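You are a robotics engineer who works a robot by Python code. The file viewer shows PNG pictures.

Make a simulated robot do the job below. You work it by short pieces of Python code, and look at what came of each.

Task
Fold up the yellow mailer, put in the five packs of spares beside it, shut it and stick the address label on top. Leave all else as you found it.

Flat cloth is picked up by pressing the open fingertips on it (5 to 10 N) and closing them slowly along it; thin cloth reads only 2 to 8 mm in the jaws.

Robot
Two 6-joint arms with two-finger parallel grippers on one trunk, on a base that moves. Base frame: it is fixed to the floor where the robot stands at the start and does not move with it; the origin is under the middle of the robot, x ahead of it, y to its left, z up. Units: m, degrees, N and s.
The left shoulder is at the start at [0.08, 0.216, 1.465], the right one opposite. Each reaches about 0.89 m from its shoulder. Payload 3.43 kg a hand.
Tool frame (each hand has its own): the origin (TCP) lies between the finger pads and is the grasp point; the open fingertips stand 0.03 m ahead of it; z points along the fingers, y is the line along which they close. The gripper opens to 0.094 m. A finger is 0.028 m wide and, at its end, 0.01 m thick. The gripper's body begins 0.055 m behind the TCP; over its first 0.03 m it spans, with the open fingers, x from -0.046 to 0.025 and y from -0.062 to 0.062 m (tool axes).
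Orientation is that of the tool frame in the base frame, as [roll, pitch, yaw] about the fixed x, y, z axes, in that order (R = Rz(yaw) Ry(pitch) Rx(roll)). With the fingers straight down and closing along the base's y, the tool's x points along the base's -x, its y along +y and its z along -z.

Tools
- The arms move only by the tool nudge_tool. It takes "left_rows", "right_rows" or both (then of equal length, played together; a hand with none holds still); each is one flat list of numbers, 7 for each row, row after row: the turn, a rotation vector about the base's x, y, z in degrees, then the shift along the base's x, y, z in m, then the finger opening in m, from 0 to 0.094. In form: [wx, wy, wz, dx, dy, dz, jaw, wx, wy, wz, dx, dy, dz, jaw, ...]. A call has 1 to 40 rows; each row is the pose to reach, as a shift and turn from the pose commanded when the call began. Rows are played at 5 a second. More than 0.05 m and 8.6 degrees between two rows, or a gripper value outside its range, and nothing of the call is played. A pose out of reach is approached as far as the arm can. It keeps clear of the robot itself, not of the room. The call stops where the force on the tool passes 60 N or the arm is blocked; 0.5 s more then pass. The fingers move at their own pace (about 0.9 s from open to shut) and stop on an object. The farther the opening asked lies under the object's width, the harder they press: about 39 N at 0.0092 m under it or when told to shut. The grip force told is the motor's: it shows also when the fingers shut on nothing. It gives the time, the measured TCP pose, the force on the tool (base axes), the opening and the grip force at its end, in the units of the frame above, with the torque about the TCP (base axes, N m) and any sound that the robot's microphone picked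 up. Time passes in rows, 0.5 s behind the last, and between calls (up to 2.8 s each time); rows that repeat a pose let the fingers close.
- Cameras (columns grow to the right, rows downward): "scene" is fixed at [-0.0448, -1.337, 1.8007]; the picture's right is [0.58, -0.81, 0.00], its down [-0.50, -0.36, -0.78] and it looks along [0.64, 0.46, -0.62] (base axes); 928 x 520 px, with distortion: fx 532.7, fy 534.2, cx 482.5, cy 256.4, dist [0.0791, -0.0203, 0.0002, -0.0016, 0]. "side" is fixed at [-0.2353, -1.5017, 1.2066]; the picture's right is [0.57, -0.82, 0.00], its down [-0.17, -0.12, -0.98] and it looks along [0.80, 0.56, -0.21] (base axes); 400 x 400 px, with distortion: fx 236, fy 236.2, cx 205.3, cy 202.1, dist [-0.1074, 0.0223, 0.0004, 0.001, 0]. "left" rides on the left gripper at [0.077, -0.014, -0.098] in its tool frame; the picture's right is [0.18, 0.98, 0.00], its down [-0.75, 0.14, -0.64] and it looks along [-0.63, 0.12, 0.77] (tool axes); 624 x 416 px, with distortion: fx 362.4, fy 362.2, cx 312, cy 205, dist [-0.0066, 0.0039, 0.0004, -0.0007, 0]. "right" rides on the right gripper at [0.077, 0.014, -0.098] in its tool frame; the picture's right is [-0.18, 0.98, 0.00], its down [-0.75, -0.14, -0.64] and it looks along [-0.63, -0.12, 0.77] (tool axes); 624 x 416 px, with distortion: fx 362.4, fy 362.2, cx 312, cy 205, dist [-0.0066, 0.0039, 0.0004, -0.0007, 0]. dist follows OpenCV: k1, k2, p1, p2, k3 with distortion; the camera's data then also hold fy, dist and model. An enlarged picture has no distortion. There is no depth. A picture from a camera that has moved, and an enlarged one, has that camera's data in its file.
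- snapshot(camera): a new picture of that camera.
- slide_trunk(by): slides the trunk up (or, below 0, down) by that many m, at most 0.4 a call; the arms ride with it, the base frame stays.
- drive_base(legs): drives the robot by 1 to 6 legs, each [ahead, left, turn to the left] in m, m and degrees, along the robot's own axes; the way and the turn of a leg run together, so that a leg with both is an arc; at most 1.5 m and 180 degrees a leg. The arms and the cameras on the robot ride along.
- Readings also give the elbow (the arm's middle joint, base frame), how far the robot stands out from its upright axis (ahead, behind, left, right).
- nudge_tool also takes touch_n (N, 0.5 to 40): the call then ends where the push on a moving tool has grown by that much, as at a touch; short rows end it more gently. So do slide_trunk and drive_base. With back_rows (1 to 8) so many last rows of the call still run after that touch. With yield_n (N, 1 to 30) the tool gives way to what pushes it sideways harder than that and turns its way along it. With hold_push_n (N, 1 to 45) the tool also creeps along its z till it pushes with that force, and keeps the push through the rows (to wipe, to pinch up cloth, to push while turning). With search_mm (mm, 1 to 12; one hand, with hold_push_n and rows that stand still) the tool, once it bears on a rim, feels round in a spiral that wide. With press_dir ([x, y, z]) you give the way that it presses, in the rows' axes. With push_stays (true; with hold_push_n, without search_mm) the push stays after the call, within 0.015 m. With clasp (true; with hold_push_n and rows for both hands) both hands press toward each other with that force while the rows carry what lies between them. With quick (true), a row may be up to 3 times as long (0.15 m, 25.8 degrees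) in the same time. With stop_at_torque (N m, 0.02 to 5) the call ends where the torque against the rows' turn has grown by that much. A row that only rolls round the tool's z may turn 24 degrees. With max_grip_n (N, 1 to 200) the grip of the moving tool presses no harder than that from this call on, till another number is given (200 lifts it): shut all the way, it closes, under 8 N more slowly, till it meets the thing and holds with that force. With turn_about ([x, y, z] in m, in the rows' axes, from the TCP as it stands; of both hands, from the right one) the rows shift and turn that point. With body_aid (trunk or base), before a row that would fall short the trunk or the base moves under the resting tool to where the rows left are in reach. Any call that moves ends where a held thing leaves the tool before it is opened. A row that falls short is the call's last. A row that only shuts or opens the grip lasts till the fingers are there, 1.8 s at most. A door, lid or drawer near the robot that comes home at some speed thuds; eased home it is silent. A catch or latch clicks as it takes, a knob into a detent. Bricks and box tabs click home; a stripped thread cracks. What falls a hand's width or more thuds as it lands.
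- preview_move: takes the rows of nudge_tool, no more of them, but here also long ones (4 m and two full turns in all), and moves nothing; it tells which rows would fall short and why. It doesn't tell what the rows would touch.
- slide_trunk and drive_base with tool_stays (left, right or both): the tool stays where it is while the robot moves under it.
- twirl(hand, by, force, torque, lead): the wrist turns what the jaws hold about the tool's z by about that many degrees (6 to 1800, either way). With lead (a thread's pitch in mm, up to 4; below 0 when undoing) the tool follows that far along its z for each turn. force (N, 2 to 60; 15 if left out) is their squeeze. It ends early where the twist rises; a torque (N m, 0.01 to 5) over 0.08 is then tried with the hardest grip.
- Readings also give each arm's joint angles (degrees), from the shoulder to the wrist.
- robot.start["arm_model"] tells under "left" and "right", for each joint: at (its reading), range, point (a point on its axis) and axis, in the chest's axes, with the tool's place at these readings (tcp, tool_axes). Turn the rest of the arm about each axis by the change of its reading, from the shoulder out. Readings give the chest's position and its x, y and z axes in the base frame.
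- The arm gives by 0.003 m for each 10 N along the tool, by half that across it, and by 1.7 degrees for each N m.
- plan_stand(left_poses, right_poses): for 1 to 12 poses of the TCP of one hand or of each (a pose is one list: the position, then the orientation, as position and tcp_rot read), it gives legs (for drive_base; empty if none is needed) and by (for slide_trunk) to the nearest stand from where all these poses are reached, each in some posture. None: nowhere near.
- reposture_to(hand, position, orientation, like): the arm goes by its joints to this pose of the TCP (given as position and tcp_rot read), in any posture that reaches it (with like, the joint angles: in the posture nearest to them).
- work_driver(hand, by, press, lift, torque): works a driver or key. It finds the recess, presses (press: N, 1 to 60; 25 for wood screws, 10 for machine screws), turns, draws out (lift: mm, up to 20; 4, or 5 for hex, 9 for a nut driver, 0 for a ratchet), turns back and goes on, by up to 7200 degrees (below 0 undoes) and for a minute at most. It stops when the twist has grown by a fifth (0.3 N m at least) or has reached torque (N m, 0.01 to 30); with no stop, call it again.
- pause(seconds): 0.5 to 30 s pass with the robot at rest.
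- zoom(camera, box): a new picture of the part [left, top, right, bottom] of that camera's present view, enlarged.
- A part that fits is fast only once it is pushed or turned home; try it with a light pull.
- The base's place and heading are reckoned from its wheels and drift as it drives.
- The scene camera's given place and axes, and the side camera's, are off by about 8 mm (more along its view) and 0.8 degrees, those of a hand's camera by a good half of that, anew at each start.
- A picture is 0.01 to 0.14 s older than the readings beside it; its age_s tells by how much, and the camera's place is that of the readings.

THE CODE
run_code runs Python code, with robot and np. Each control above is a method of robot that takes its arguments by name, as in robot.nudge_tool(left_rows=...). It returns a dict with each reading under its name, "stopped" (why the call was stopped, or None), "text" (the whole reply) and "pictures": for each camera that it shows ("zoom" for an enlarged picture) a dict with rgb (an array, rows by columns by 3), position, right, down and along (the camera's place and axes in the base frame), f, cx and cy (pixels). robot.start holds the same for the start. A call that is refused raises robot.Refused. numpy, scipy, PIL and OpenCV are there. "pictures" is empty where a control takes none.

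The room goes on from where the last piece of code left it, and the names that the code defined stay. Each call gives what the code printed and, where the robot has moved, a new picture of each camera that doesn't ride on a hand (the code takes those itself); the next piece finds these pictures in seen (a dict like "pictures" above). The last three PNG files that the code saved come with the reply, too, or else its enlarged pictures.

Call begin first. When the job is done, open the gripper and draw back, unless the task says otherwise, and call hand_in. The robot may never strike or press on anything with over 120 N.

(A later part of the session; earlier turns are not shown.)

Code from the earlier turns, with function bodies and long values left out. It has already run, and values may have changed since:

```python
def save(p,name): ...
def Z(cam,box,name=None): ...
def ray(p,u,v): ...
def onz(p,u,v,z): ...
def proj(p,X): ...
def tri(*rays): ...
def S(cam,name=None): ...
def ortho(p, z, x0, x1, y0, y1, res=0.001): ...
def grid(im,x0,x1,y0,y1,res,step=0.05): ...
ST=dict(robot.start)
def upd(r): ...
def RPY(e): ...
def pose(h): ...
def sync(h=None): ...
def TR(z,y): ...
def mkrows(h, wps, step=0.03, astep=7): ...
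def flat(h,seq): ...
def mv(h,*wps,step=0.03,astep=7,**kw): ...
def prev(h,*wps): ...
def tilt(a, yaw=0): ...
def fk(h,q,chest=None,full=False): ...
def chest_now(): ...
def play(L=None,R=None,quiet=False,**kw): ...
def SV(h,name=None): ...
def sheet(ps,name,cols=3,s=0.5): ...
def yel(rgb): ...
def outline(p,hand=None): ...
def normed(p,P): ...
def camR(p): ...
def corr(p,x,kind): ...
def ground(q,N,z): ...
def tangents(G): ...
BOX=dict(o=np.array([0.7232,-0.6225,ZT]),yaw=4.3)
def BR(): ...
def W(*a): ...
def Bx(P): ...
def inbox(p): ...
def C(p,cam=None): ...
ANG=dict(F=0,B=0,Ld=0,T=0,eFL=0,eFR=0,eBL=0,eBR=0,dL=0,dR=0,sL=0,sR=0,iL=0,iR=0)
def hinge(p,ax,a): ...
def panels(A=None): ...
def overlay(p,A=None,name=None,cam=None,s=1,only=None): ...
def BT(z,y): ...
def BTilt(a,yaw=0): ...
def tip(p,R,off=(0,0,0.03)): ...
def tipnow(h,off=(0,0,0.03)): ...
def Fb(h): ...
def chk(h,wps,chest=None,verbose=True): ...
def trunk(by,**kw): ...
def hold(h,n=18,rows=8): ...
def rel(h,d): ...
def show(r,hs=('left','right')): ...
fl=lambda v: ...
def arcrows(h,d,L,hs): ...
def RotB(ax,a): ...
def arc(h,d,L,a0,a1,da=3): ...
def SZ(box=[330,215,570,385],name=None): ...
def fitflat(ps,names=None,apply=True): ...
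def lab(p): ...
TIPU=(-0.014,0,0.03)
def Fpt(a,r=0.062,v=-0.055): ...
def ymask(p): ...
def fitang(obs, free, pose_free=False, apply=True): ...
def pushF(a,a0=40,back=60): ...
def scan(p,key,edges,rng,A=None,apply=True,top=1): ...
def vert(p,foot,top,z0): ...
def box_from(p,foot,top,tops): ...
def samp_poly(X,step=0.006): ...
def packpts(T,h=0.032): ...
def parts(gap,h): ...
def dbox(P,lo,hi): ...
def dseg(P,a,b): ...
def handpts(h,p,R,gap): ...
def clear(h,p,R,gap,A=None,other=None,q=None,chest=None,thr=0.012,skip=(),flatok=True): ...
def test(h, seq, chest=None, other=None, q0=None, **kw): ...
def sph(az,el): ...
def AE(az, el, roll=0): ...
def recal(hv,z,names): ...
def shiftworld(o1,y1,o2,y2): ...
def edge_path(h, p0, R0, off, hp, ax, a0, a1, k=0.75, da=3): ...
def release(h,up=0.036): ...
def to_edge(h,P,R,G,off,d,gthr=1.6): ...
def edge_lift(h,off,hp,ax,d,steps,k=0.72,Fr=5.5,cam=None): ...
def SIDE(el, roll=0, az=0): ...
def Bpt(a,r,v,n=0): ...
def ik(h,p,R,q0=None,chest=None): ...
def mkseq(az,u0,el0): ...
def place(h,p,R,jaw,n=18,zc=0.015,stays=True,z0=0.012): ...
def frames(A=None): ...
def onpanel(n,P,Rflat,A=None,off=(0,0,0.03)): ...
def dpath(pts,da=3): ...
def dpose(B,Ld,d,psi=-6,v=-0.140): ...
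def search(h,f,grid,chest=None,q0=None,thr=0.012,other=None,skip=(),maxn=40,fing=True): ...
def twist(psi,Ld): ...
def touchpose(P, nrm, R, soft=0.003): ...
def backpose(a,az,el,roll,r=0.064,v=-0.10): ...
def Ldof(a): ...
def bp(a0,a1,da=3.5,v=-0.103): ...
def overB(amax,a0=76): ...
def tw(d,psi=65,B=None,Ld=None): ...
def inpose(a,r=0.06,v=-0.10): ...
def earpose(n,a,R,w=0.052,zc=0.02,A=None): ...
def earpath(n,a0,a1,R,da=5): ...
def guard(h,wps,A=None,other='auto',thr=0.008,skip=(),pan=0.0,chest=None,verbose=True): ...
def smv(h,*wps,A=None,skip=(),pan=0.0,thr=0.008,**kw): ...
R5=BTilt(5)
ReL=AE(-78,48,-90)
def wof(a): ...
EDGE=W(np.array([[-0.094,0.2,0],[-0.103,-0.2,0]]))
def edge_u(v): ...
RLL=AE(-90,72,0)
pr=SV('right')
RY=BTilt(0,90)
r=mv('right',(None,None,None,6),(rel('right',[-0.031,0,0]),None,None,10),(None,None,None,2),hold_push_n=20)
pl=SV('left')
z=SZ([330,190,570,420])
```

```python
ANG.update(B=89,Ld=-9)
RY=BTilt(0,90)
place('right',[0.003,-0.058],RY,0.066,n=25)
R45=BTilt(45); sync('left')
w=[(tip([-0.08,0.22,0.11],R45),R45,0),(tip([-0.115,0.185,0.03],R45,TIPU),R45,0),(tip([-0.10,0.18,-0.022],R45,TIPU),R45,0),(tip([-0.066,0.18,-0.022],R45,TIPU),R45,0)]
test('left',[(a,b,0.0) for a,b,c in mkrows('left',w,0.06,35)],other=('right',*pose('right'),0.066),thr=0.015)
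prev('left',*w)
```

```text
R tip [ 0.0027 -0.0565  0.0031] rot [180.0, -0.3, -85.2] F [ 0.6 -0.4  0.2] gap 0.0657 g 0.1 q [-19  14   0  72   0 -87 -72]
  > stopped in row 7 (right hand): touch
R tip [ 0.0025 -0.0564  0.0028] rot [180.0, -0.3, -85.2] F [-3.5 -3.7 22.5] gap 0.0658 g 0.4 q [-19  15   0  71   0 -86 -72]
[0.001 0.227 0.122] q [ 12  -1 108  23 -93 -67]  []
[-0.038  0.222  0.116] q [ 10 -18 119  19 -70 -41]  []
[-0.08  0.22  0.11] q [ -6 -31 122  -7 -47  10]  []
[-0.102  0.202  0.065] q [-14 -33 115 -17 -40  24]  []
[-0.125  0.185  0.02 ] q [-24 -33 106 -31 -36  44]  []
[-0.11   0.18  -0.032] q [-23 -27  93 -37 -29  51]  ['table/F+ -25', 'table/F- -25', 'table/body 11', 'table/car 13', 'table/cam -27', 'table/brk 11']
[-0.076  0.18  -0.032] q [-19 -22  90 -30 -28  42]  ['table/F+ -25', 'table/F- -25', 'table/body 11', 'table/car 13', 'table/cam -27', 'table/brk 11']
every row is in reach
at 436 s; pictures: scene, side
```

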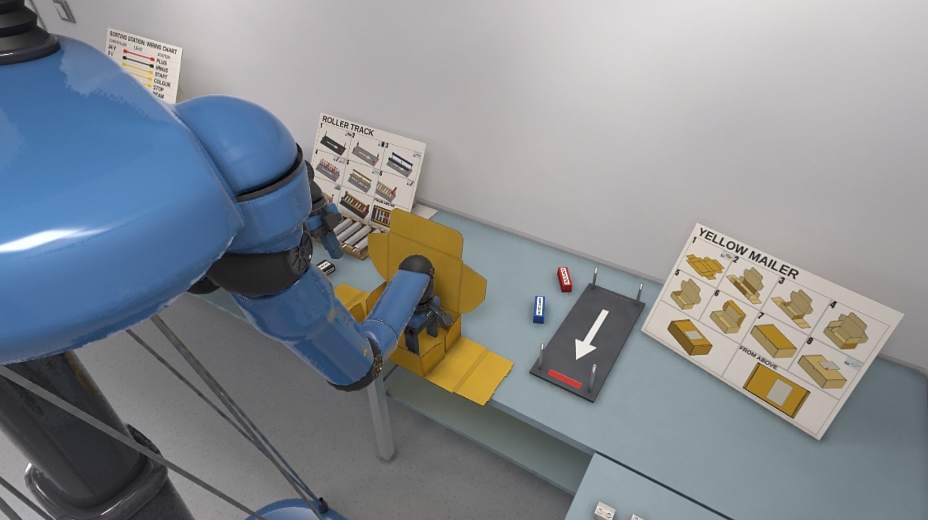

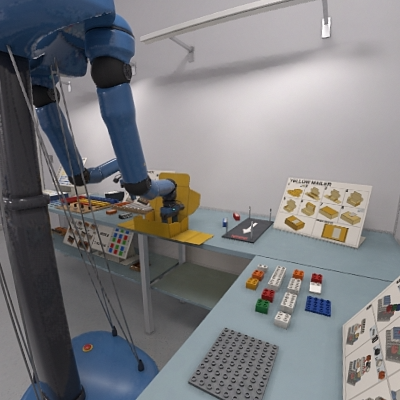

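```python
r=mv('left',*w[:2],quiet=True); r=mv('left',*w[2:],step=0.012)
def Spt(s,a,r,u,half=0.0105):
    a=np.radians(a); return [u,s*(0.121+r*np.cos(a)+half*np.sin(a)**0.5+0.0015*np.sin(a)),r*np.sin(a)]
ims=[SV('left')]
r=mv('left',(tip([-0.066,0.18,0.005],R45,TIPU),R45,0),(tip(Spt(1,20,0.054,-0.062),R45,TIPU),R45,0),(None,None,None,1),step=0.007); ims.append(SV('left'))
r=mv('left',*[(tip(Spt(1,a,0.052,-0.06),R45,TIPU),R45,0,1) for a in np.arange(25,61,5)],(None,None,None,2)); ims.append(SV('left'))
z=SZ([300,190,540,400]); 
sheet(ims+[z['rgb'][:416,:624]],'a.png',2,1.0)
```

```text
L tip [-0.0736  0.1804 -0.0325] rot [-179.7, 45.2, -175.1] F [ 1.  -0.9 -0.1] gap 0.0002 g 29.6 q [-18 -22   0  90 -30 -28  40]
L tip [-0.0705  0.1793  0.0063] rot [-179.9, 45.0, -175.2] F [-2.  -0.7 -2. ] gap 0.0002 g 30.2 q [-18 -24   0  99 -24 -34  35]
L tip [-0.067   0.1573  0.0343] rot [-179.8, 45.2, -175.3] F [-2.   1.6 -2.2] gap 0.0002 g 29.5 q [-24 -24   0 104 -27 -41  39]
at 446 s; pictures: scene, side, a.png
```

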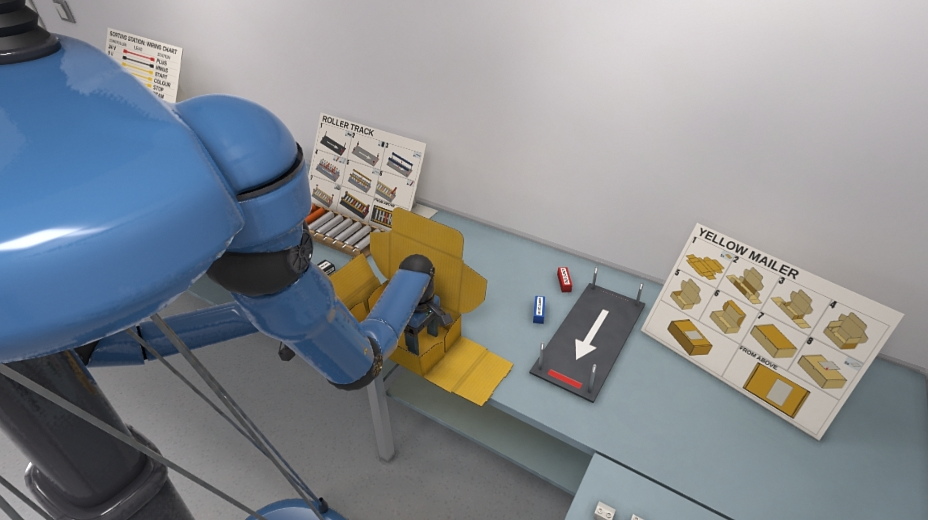

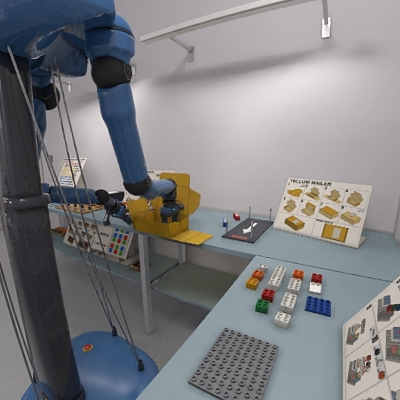

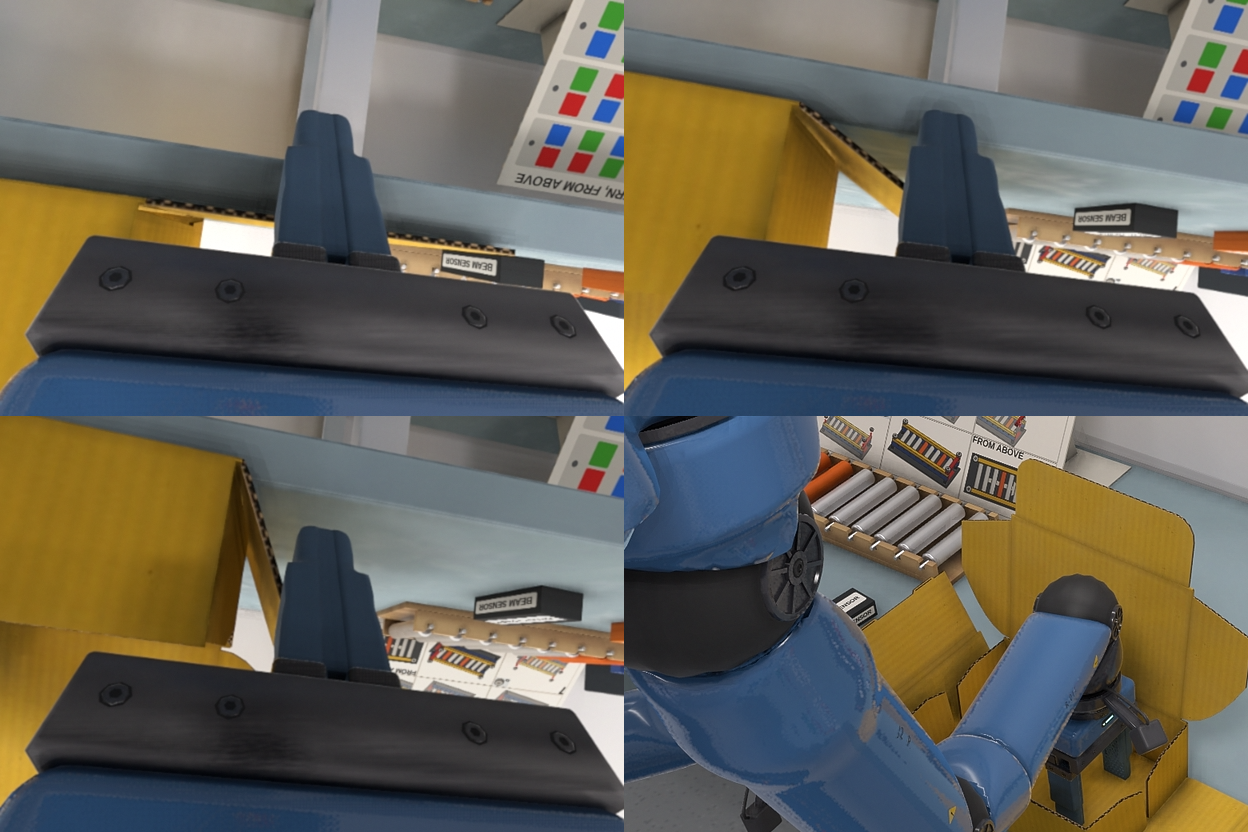

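```python
r=mv('left',(tip([-0.06,0.146,0.05],R45,TIPU),R45,0),(None,None,None,2),step=0.004)
ims=[SV('left')]
for v in(0.141,0.137,0.134):
    r=mv('left',(tip([-0.06,v,0.05],R45,TIPU),R45,0),(None,None,None,2),step=0.003)
    if Fb('left')[1]>5: break
ims.append(SV('left')); z1=SZ([300,190,540,400])
r=mv('left',(tip([-0.062,0.175,0.04],R45,TIPU),R45,0),(tip([-0.085,0.19,0.035],R45,TIPU),R45,0),(tip([-0.125,0.19,0.06],R45,TIPU),R45,0),(None,None,None,2),step=0.01)
pl=SV('left'); ANG['sL']=55; z=SZ([300,190,540,400])
sheet(ims+[z1['rgb'][:416,:624],overlay(pl)],'a.png',2,1.0); overlay(z,name='b.png')
```

```text
L tip [-0.0686  0.1463  0.0386] rot [-179.8, 45.2, -175.1] F [-2.4  2.4 -2.3] gap 0.0002 g 30.0 q [-27 -24   0 105 -29 -44  42]
L tip [-0.0684  0.1422  0.0403] rot [-179.6, 45.3, -175.0] F [0.1 2.1 1.7] gap 0.0002 g 30.1 q [-28 -23   0 105 -30 -44  44]
L tip [-0.069   0.1383  0.0384] rot [-179.8, 45.3, -174.9] F [0.4 1.1 1.1] gap 0.0002 g 29.7 q [-29 -23   0 104 -30 -45  45]
L tip [-0.0681  0.135   0.0393] rot [-179.8, 45.2, -175.0] F [-1.5  1.  -0.9] gap 0.0002 g 29.3 q [-30 -23   0 104 -31 -45  46]
L tip [-0.1313  0.1918  0.0472] rot [-179.8, 45.2, -175.0] F [ 0.   0.1 -0.7] gap 0.0002 g 29.4 q [-23 -36   0 113 -28 -38  40]
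at 453 s; pictures: scene, side, a.png, b.png
```

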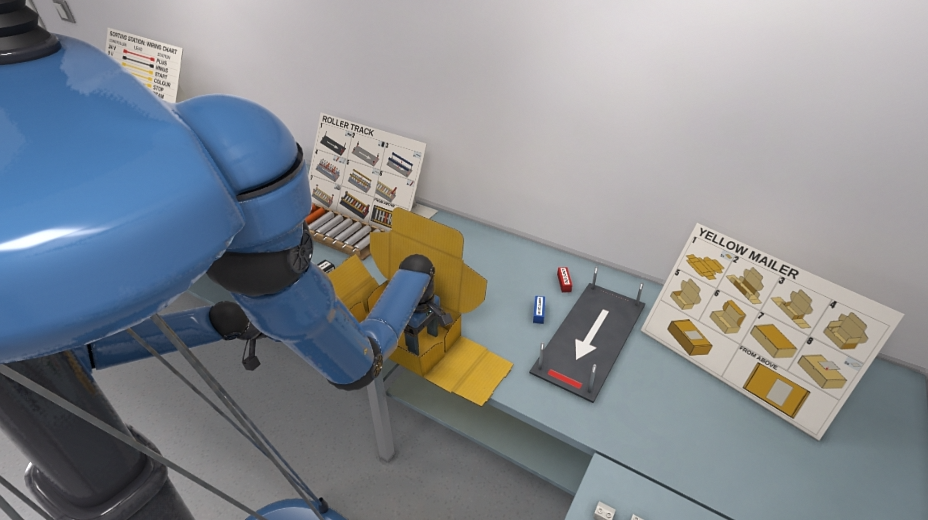

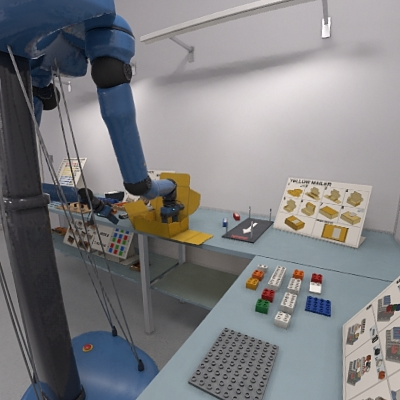

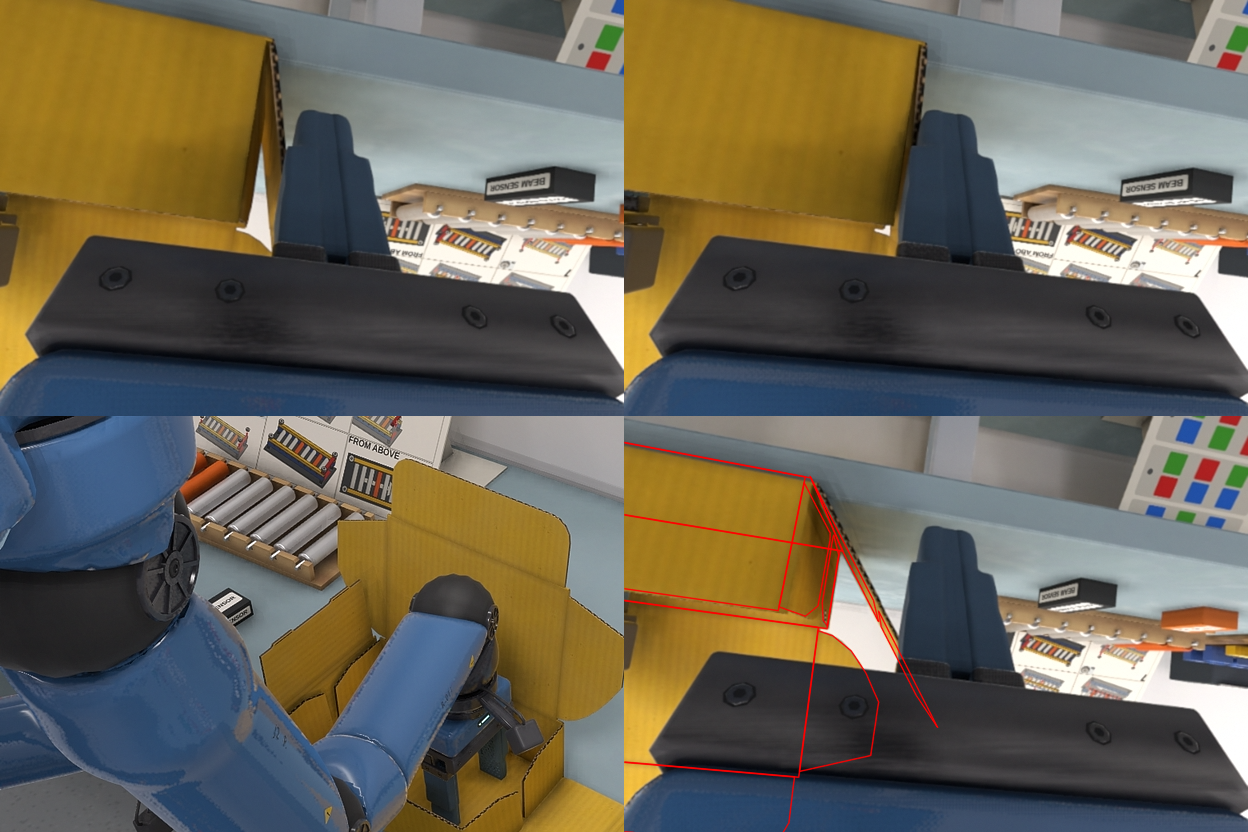

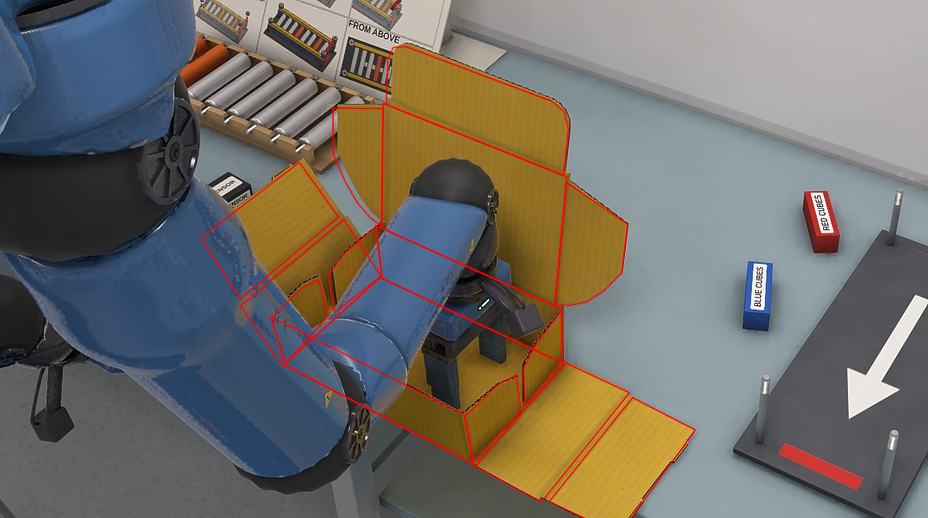

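```python
ANG['sL']=53
D=BTilt(0)
def rollpose(s,vp,z,G,u=-0.003,R=None):
    # vp: |v| of the inner finger's pad face at its tip
    R=D if R is None else R
    return tip([u,s*vp,z],R,(0,-s*G/2,0.03)),R,G
def rollarc(s,i,G,r=0.05):
    a=np.radians(i); vp=0.118-r*np.sin(a); z=0.080+r*np.cos(a)
    if i<90: vp+=0.009*np.cos(a)**0.5+0.002*np.cos(a); z+=0.002*np.sin(a)
    else: vp+=0.002*np.cos(a); z+=0.002*np.sin(a)
    return rollpose(s,vp,z,G)
sync('left')
w=[(tip([-0.12,0.27,0.10],R45),R45,0.094),rollpose(1,0.252,0.112,0.094,R=BTilt(10),u=-0.04),rollpose(1,0.245,0.108,0.094)]
r=smv('left',*w,pan=0.004)
w=[rollpose(1,0.19,0.118,0.094),rollpose(1,0.14,0.125,0.094),rollarc(1,25,0.094)]
ims=[]
r=smv('left',*w,(None,None,None,2),skip=('sL','iL'),step=0.008); ims+=[SV('left'),SV('right')]
r=smv('left',*[(*rollarc(1,i,0.094),1) for i in np.arange(30,61,5)],(None,None,None,2),skip=('sL','iL')); ims+=[SV('left'),SV('right')]
z=SZ([300,190,540,400],'b.png'); sheet(ims,'a.png',2,1.0)
```

```text
L tip [-0.0035  0.2922  0.111 ] rot [-179.8, 0.2, -175.2] F [-0.  -0.5 -0.1] gap 0.0941 g 0.1 q [   9    9    0   99    0 -108   -7]
L tip [-0.0043  0.1528  0.1284] rot [179.8, 0.0, -175.4] F [1.6 3.2 0.4] gap 0.0934 g 0.2 q [ -11   11    0  100    0 -110   12]
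L tip [-0.0039  0.129   0.1091] rot [-179.9, -0.2, -175.3] F [-1.1  2.1  0.3] gap 0.0934 g 0.0 q [ -14   11    0   96    0 -107   15]
at 462 s; pictures: scene, side, b.png, a.png
```

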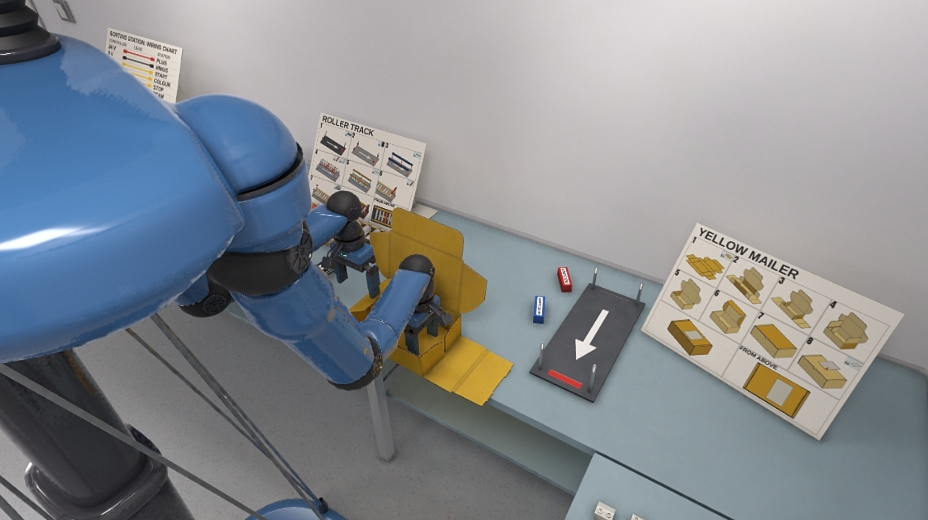

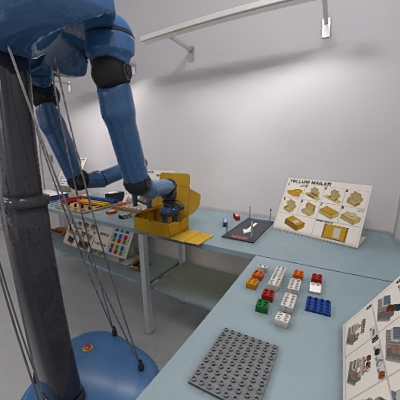

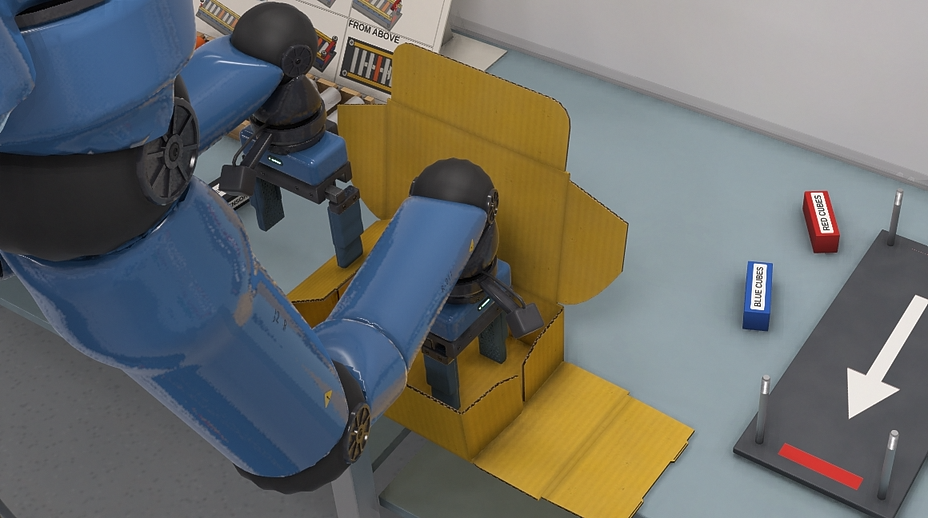

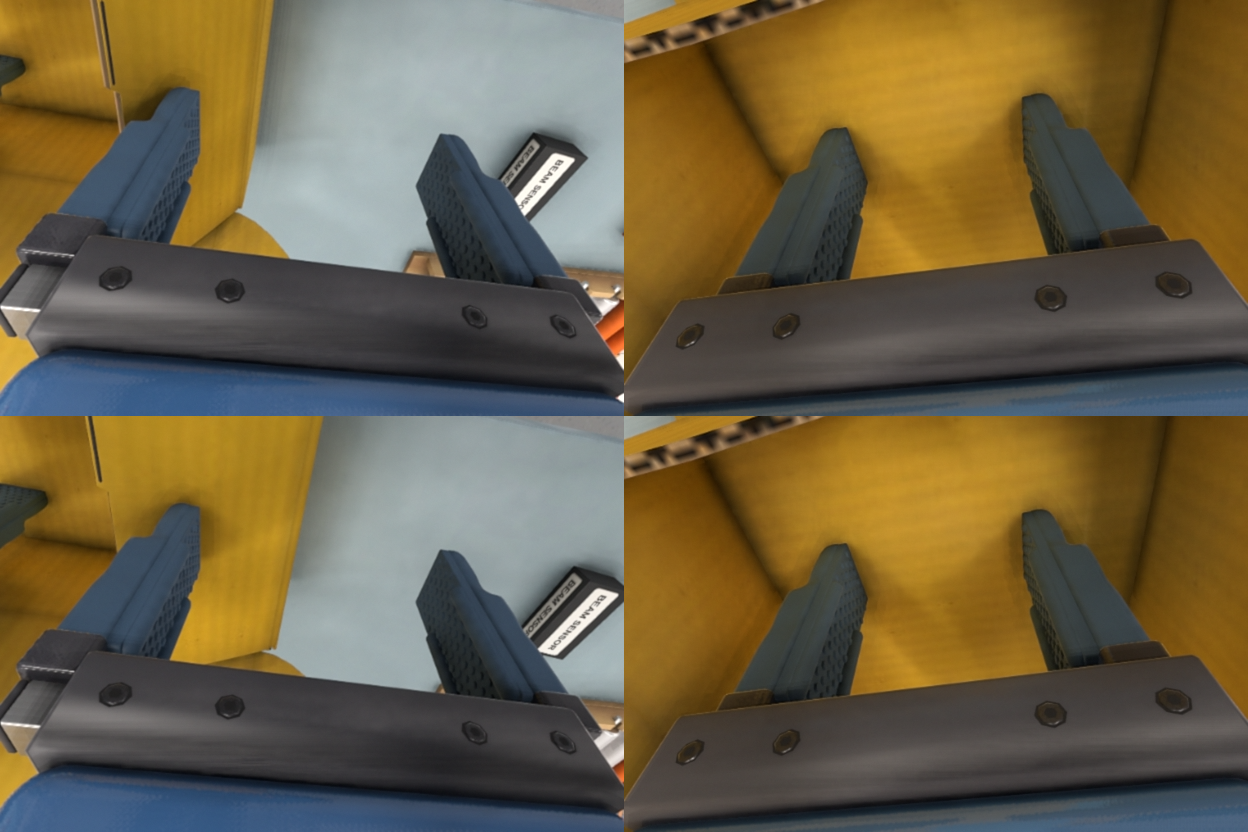

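```python
ims=[]
r=smv('left',*[(*rollarc(1,i,0.094),1) for i in np.arange(65,96,5)],(None,None,None,2),skip=('sL','iL'),pan=-0.1); ims+=[SV('left')]
def rollin(s,i,vo,r=0.05):
    a=np.radians(i); vp=0.118-r*np.sin(a)+0.002*np.cos(a); z=0.080+r*np.cos(a)+0.002*np.sin(a)
    return rollpose(s,vp,z,min(0.094,vo-vp))
if np.linalg.norm(Fb('left'))<10:
    r=smv('left',*[(*rollin(1,i,vo),1) for i,vo in zip(np.arange(100,126,5),np.linspace(0.158,0.138,6))],(None,None,None,3),skip=('sL','iL'),pan=-0.1); ims+=[SV('left')]
z=SZ([300,190,540,400],'b.png'); sheet(ims,'a.png',2,1.0)
```

```text
L tip [-0.0032  0.1125  0.0808] rot [-179.8, -0.1, -175.3] F [-0.4  1.6  1.6] gap 0.0939 g 0.1 q [ -16   11    0   91    0 -102   17]
L tip [-0.0031  0.1055  0.0565] rot [-179.7, 0.1, -175.3] F [-0.4 -0.4  1.4] gap 0.0622 g 0.2 q [-17  11   0  86   0 -97  18]
at 466 s; pictures: scene, side, b.png, a.png
```

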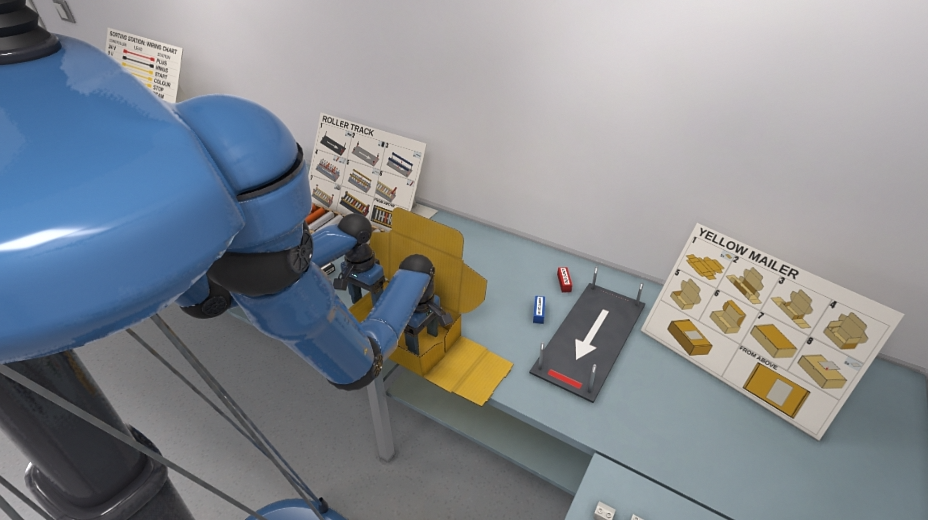

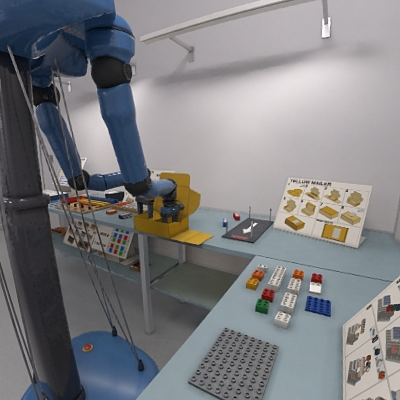

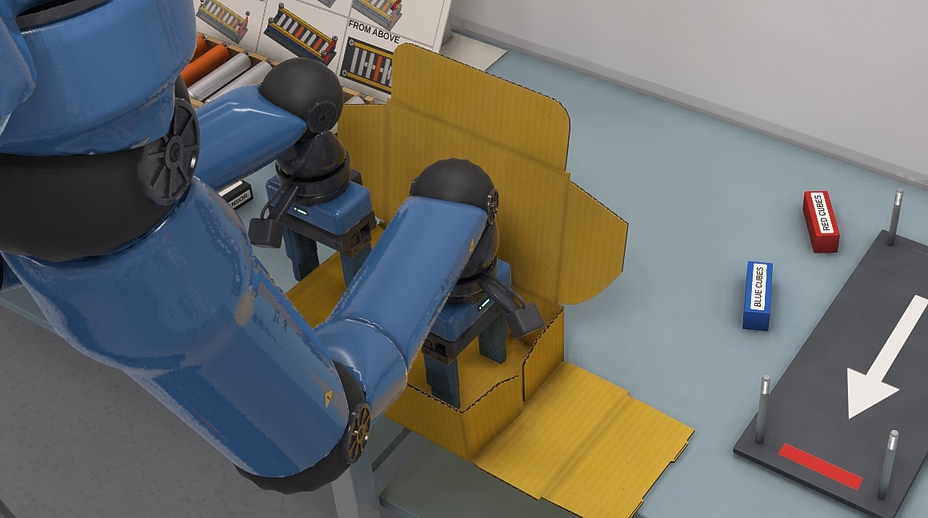

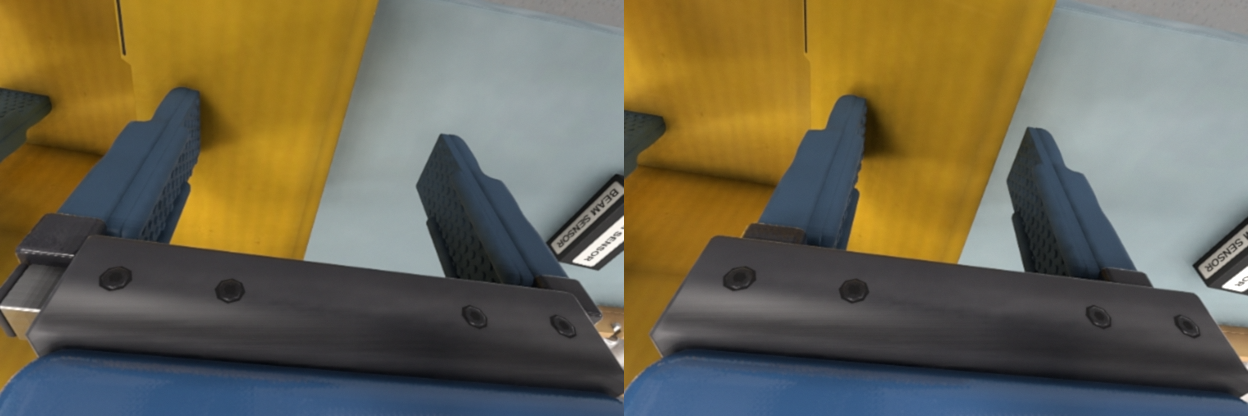

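```python
ims=[]
r=smv('left',*[(*rollin(1,i,vo,rr),1) for i,vo,rr in zip(np.arange(130,151,4),np.linspace(0.134,0.127,6),np.linspace(0.051,0.056,6))],(None,None,None,3),skip=('sL','iL'),pan=-0.1); ims+=[SV('left')]
if np.linalg.norm(Fb('left'))<10:
    r=smv('left',*[(*rollin(1,i,vo,rr),1) for i,vo,rr in zip(np.arange(153,166,3),np.linspace(0.1265,0.125,5),np.linspace(0.057,0.06,5))],(None,None,None,3),skip=('sL','iL'),pan=-0.1); ims+=[SV('left')]
z=SZ([300,190,540,400],'b.png'); sheet(ims,'a.png',2,1.0)
```

```text
near left {'eFL/fing': 4, 'eBL/fing': 4} OK
L tip [-0.0029  0.1057  0.0361] rot [-179.9, 0.1, -175.5] F [0.1 0.6 3.4] gap 0.0386 g 0.9 q [-17  12   0  82   0 -94  18]
near left {'eFL/fing': 2, 'eBL/fing': 2} OK
L tip [-0.0035  0.1108  0.0295] rot [-179.3, 0.4, -175.7] F [-0.7 -2.6  9.6] gap 0.0265 g 8.8 q [-16  11   0  82   1 -92  17]
at 469 s; pictures: scene, side, b.png, a.png
```

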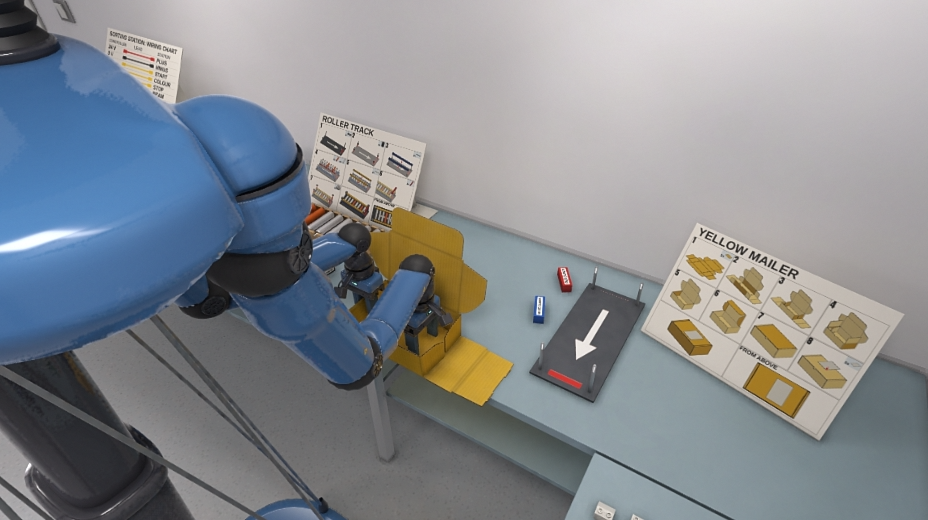

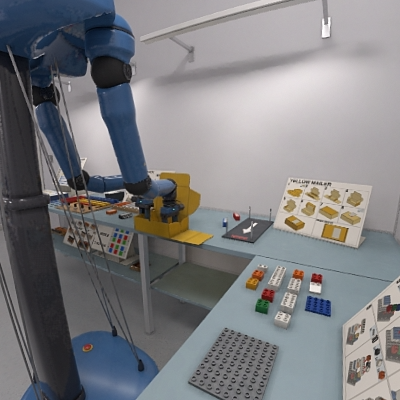

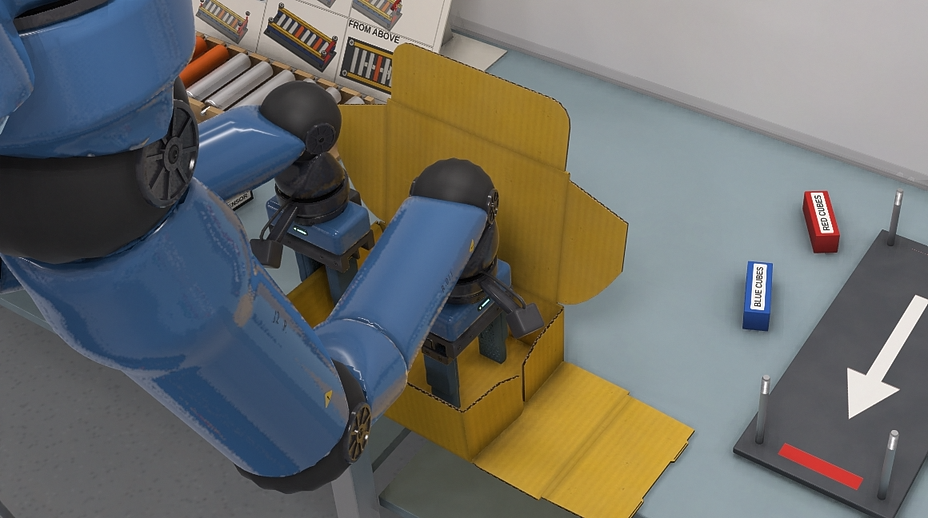

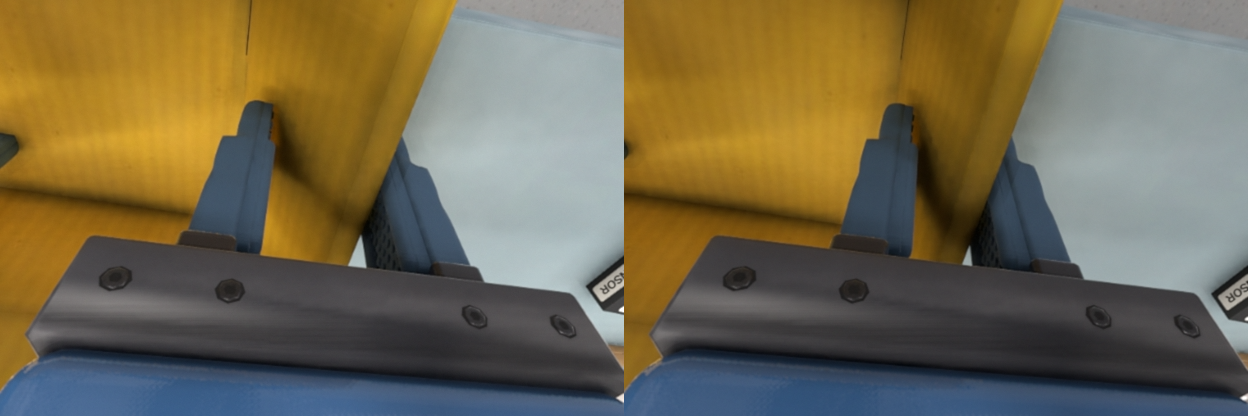

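```python
ims=[]
for G,vc in((0.019,0.1145),(0.015,0.1165),(0.011,0.118),(0.006,0.118)):
    r=mv('left',(tip([-0.003,vc,0.027],D),D,G,3),(None,None,None,4)); ims.append(SV('left'))
    if np.linalg.norm(Fb('left'))>22: break
print(r['text'][-400:])
sheet(ims,'a.png',2,1.0)
```

```text
L tip [-0.0042  0.1119  0.0302] rot [-178.5, 0.5, -175.5] F [ 1.3 -3.5  0.5] gap 0.0234 g 20.2 q [-16  10   0  82   2 -92  17]
L tip [-0.0046  0.1133  0.0305] rot [-178.0, 0.6, -175.7] F [-1.1 -5.7  3.1] gap 0.02 g 22.9 q [-15  10   0  83   2 -92  16]
L tip [-0.004   0.1146  0.0306] rot [-178.1, 0.5, -175.8] F [-1.5 -2.7  2.7] gap 0.0173 g 23.2 q [-15  10   0  83   2 -92  16]
L tip [-0.0038  0.1151  0.0314] rot [-178.4, 0.5, -175.8] F [-2.1 -0.7  4.4] gap 0.0147 g 39.0 q [-15  10   0  83   2 -92  16]
, 15.1, 0.0, 71.0, 0.0, -86.1, -71.7]
right_elbow: [0.334, -0.8121, 1.0922]
left joints allow a turn about the tool's z of: [180.0, -150.0]
trunk travel left (down, up): [-0.767, 0.073]
robot x, y, heading: [0.1196, -0.6496, 3.6]
stands out: [0.546, 0.387, 0.338, 0.344]
chest position: [0.1173, -0.6514, 1.4361]
chest axes: [[0.9981, 0.0617, 0.0026], [-0.0617, 0.9981, -0.0002], [-0.0026, 0.0, 1.0]]
at 476 s; pictures: scene, side, a.png
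```

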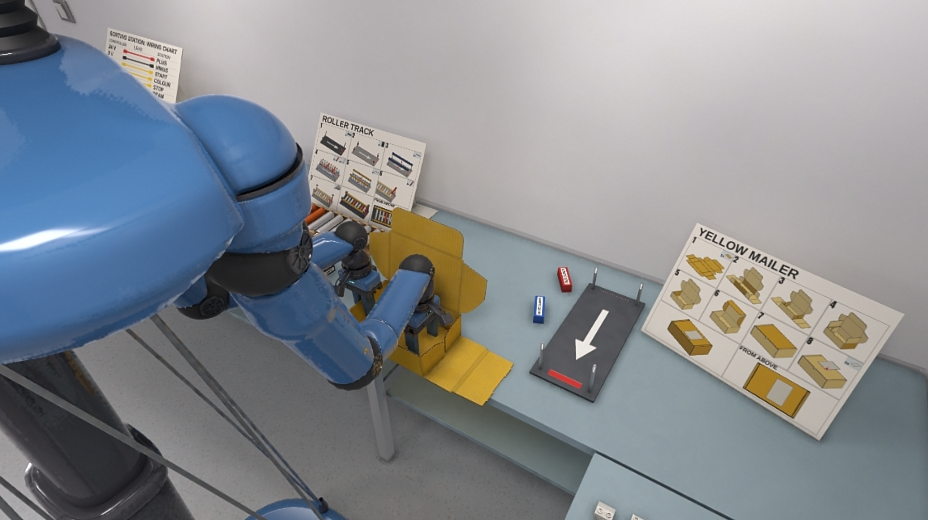

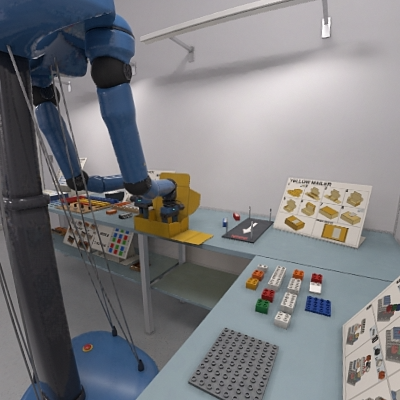

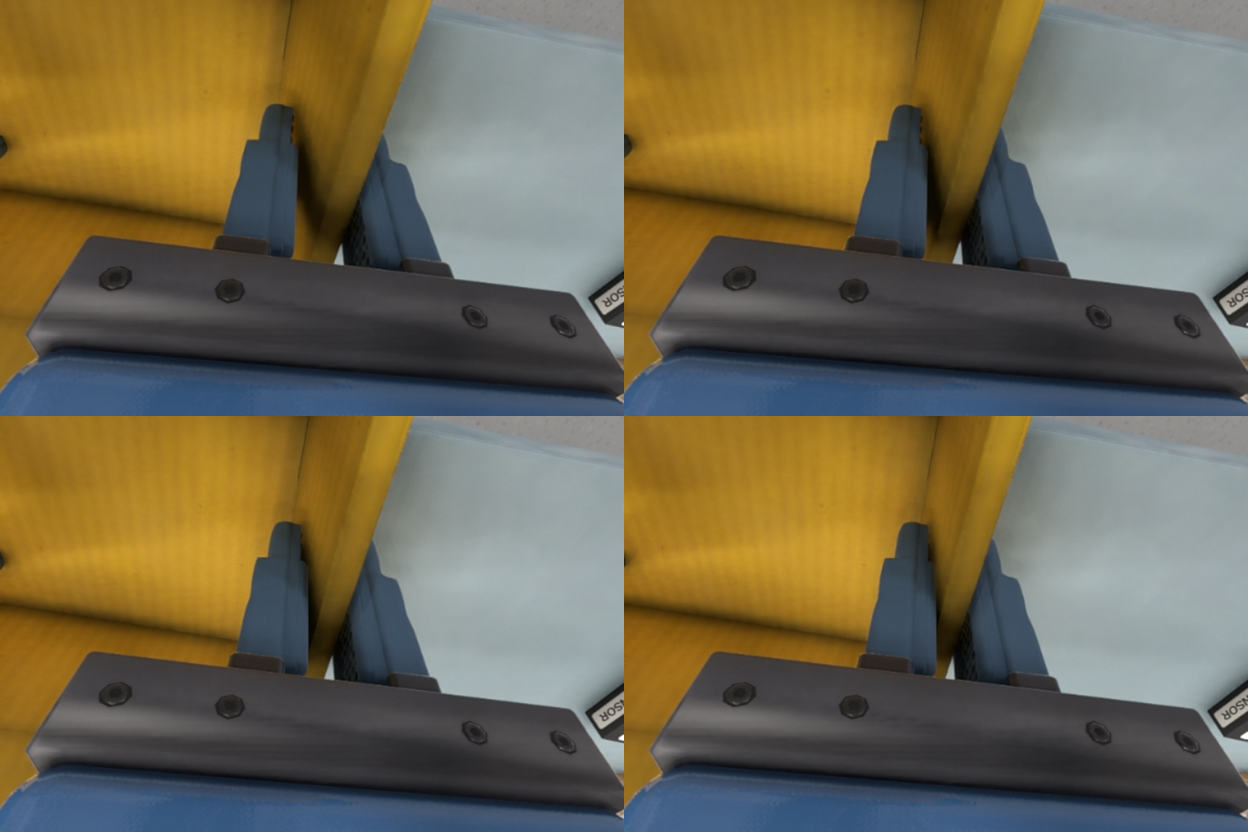

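```python
print(ST['left_moment'],ST['right_wrist_force'])
p=Z('left',[230,0,410,120],'a.png'); p['hand']='left'; p['tool']=pose('left')
ANG.update(sL=90,iL=180)
overlay(p,name='b.png',only=['iL','base','sL'])
z=SZ([345,255,425,335],'c.png')
```

```text
[-0.92, -0.32, -0.31] [0.6, -1.6, 23.9]
at 476 s; pictures: a.png, b.png, c.png
```

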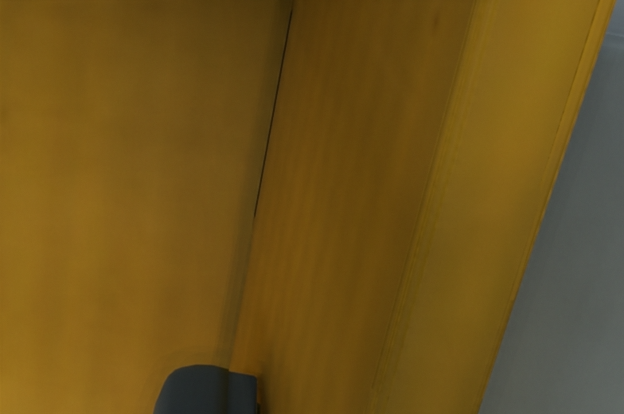

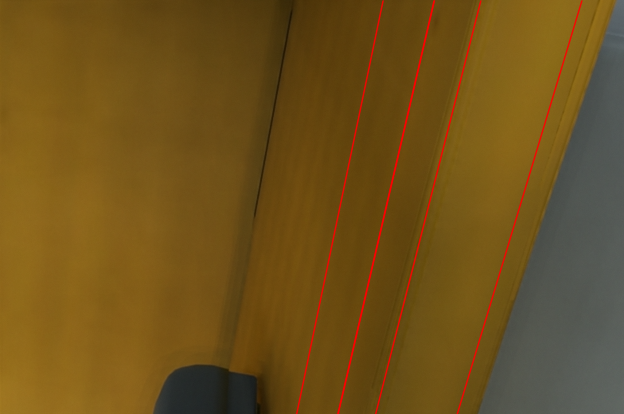

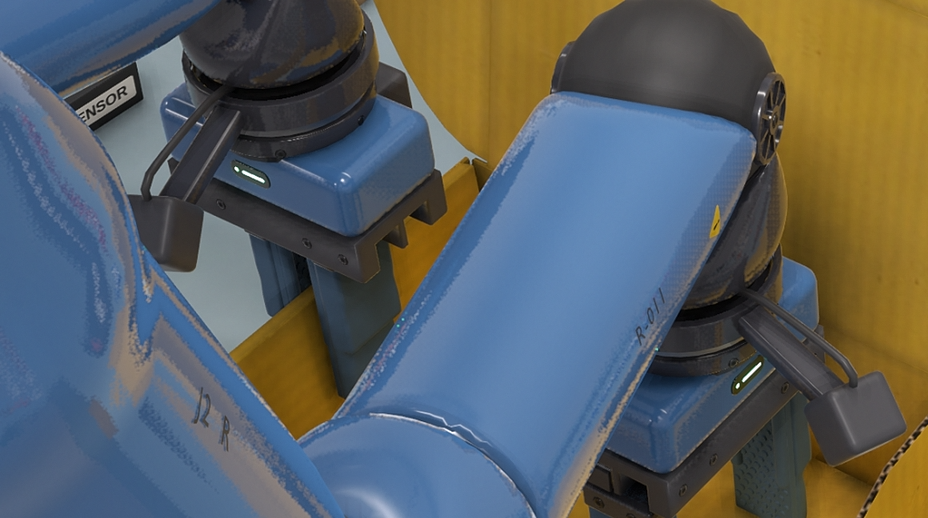

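```python
def zt():
    p=Z('left',[200,0,380,120]); p['hand']='left'; p['tool']=pose('left'); return overlay(p,only=['iL','base'])
ims=[]
r=mv('left',(tip([-0.003,0.1185,0.030],D),D,0.028,3),(None,None,None,3)); ims.append(zt())
r=mv('left',(tip([-0.003,0.1175,0.012],D),D,0.028,6),(None,None,None,2)); ims.append(zt())
for vc,zz in((0.121,0.0125),(0.124,0.0135),(0.127,0.0145),(0.130,0.0155)):
    r=mv('left',(tip([-0.003,vc,zz],D),D,0.028,2),(None,None,None,2)); ims.append(zt())
    if -Fb('left')[1]>14 or 'click' in r['text']: break
sheet(ims,'a.png',3,0.66)
```

```text
L tip [-0.0047  0.1169  0.0317] rot [-179.9, 0.4, -175.2] F [ 0.8 -0.9 -1.3] gap 0.0281 g 0.2 q [-16  10   0  83   0 -93  17]
L tip [-0.0026  0.1141  0.0152] rot [-179.5, 0.4, -175.5] F [ 0.7 -4.9  5. ] gap 0.0286 g 2.4 q [-16  11   0  79   0 -90  17]
L tip [-0.0034  0.1161  0.0157] rot [-179.2, 0.5, -175.5] F [-1.  -8.4  1.9] gap 0.0292 g 4.4 q [-15  11   0  79   1 -90  16]
L tip [-0.0031  0.1195  0.0152] rot [-179.3, 0.4, -175.5] F [ -0.3 -10.5  -1.2] gap 0.0294 g 5.0 q [-15  11   0  80   1 -90  16]
L tip [-0.0033  0.1216  0.017 ] rot [-179.2, 0.4, -175.4] F [  0.6 -10.6  -1.8] gap 0.0294 g 5.4 q [-15  10   0  80   1 -90  16]
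L tip [-0.0034  0.1251  0.0159] rot [-179.2, 0.4, -175.4] F [  1.3 -14.4  -2.1] gap 0.0299 g 7.3 q [-14  10   0  80   1 -90  15]
at 482 s; pictures: scene, side, a.png
```

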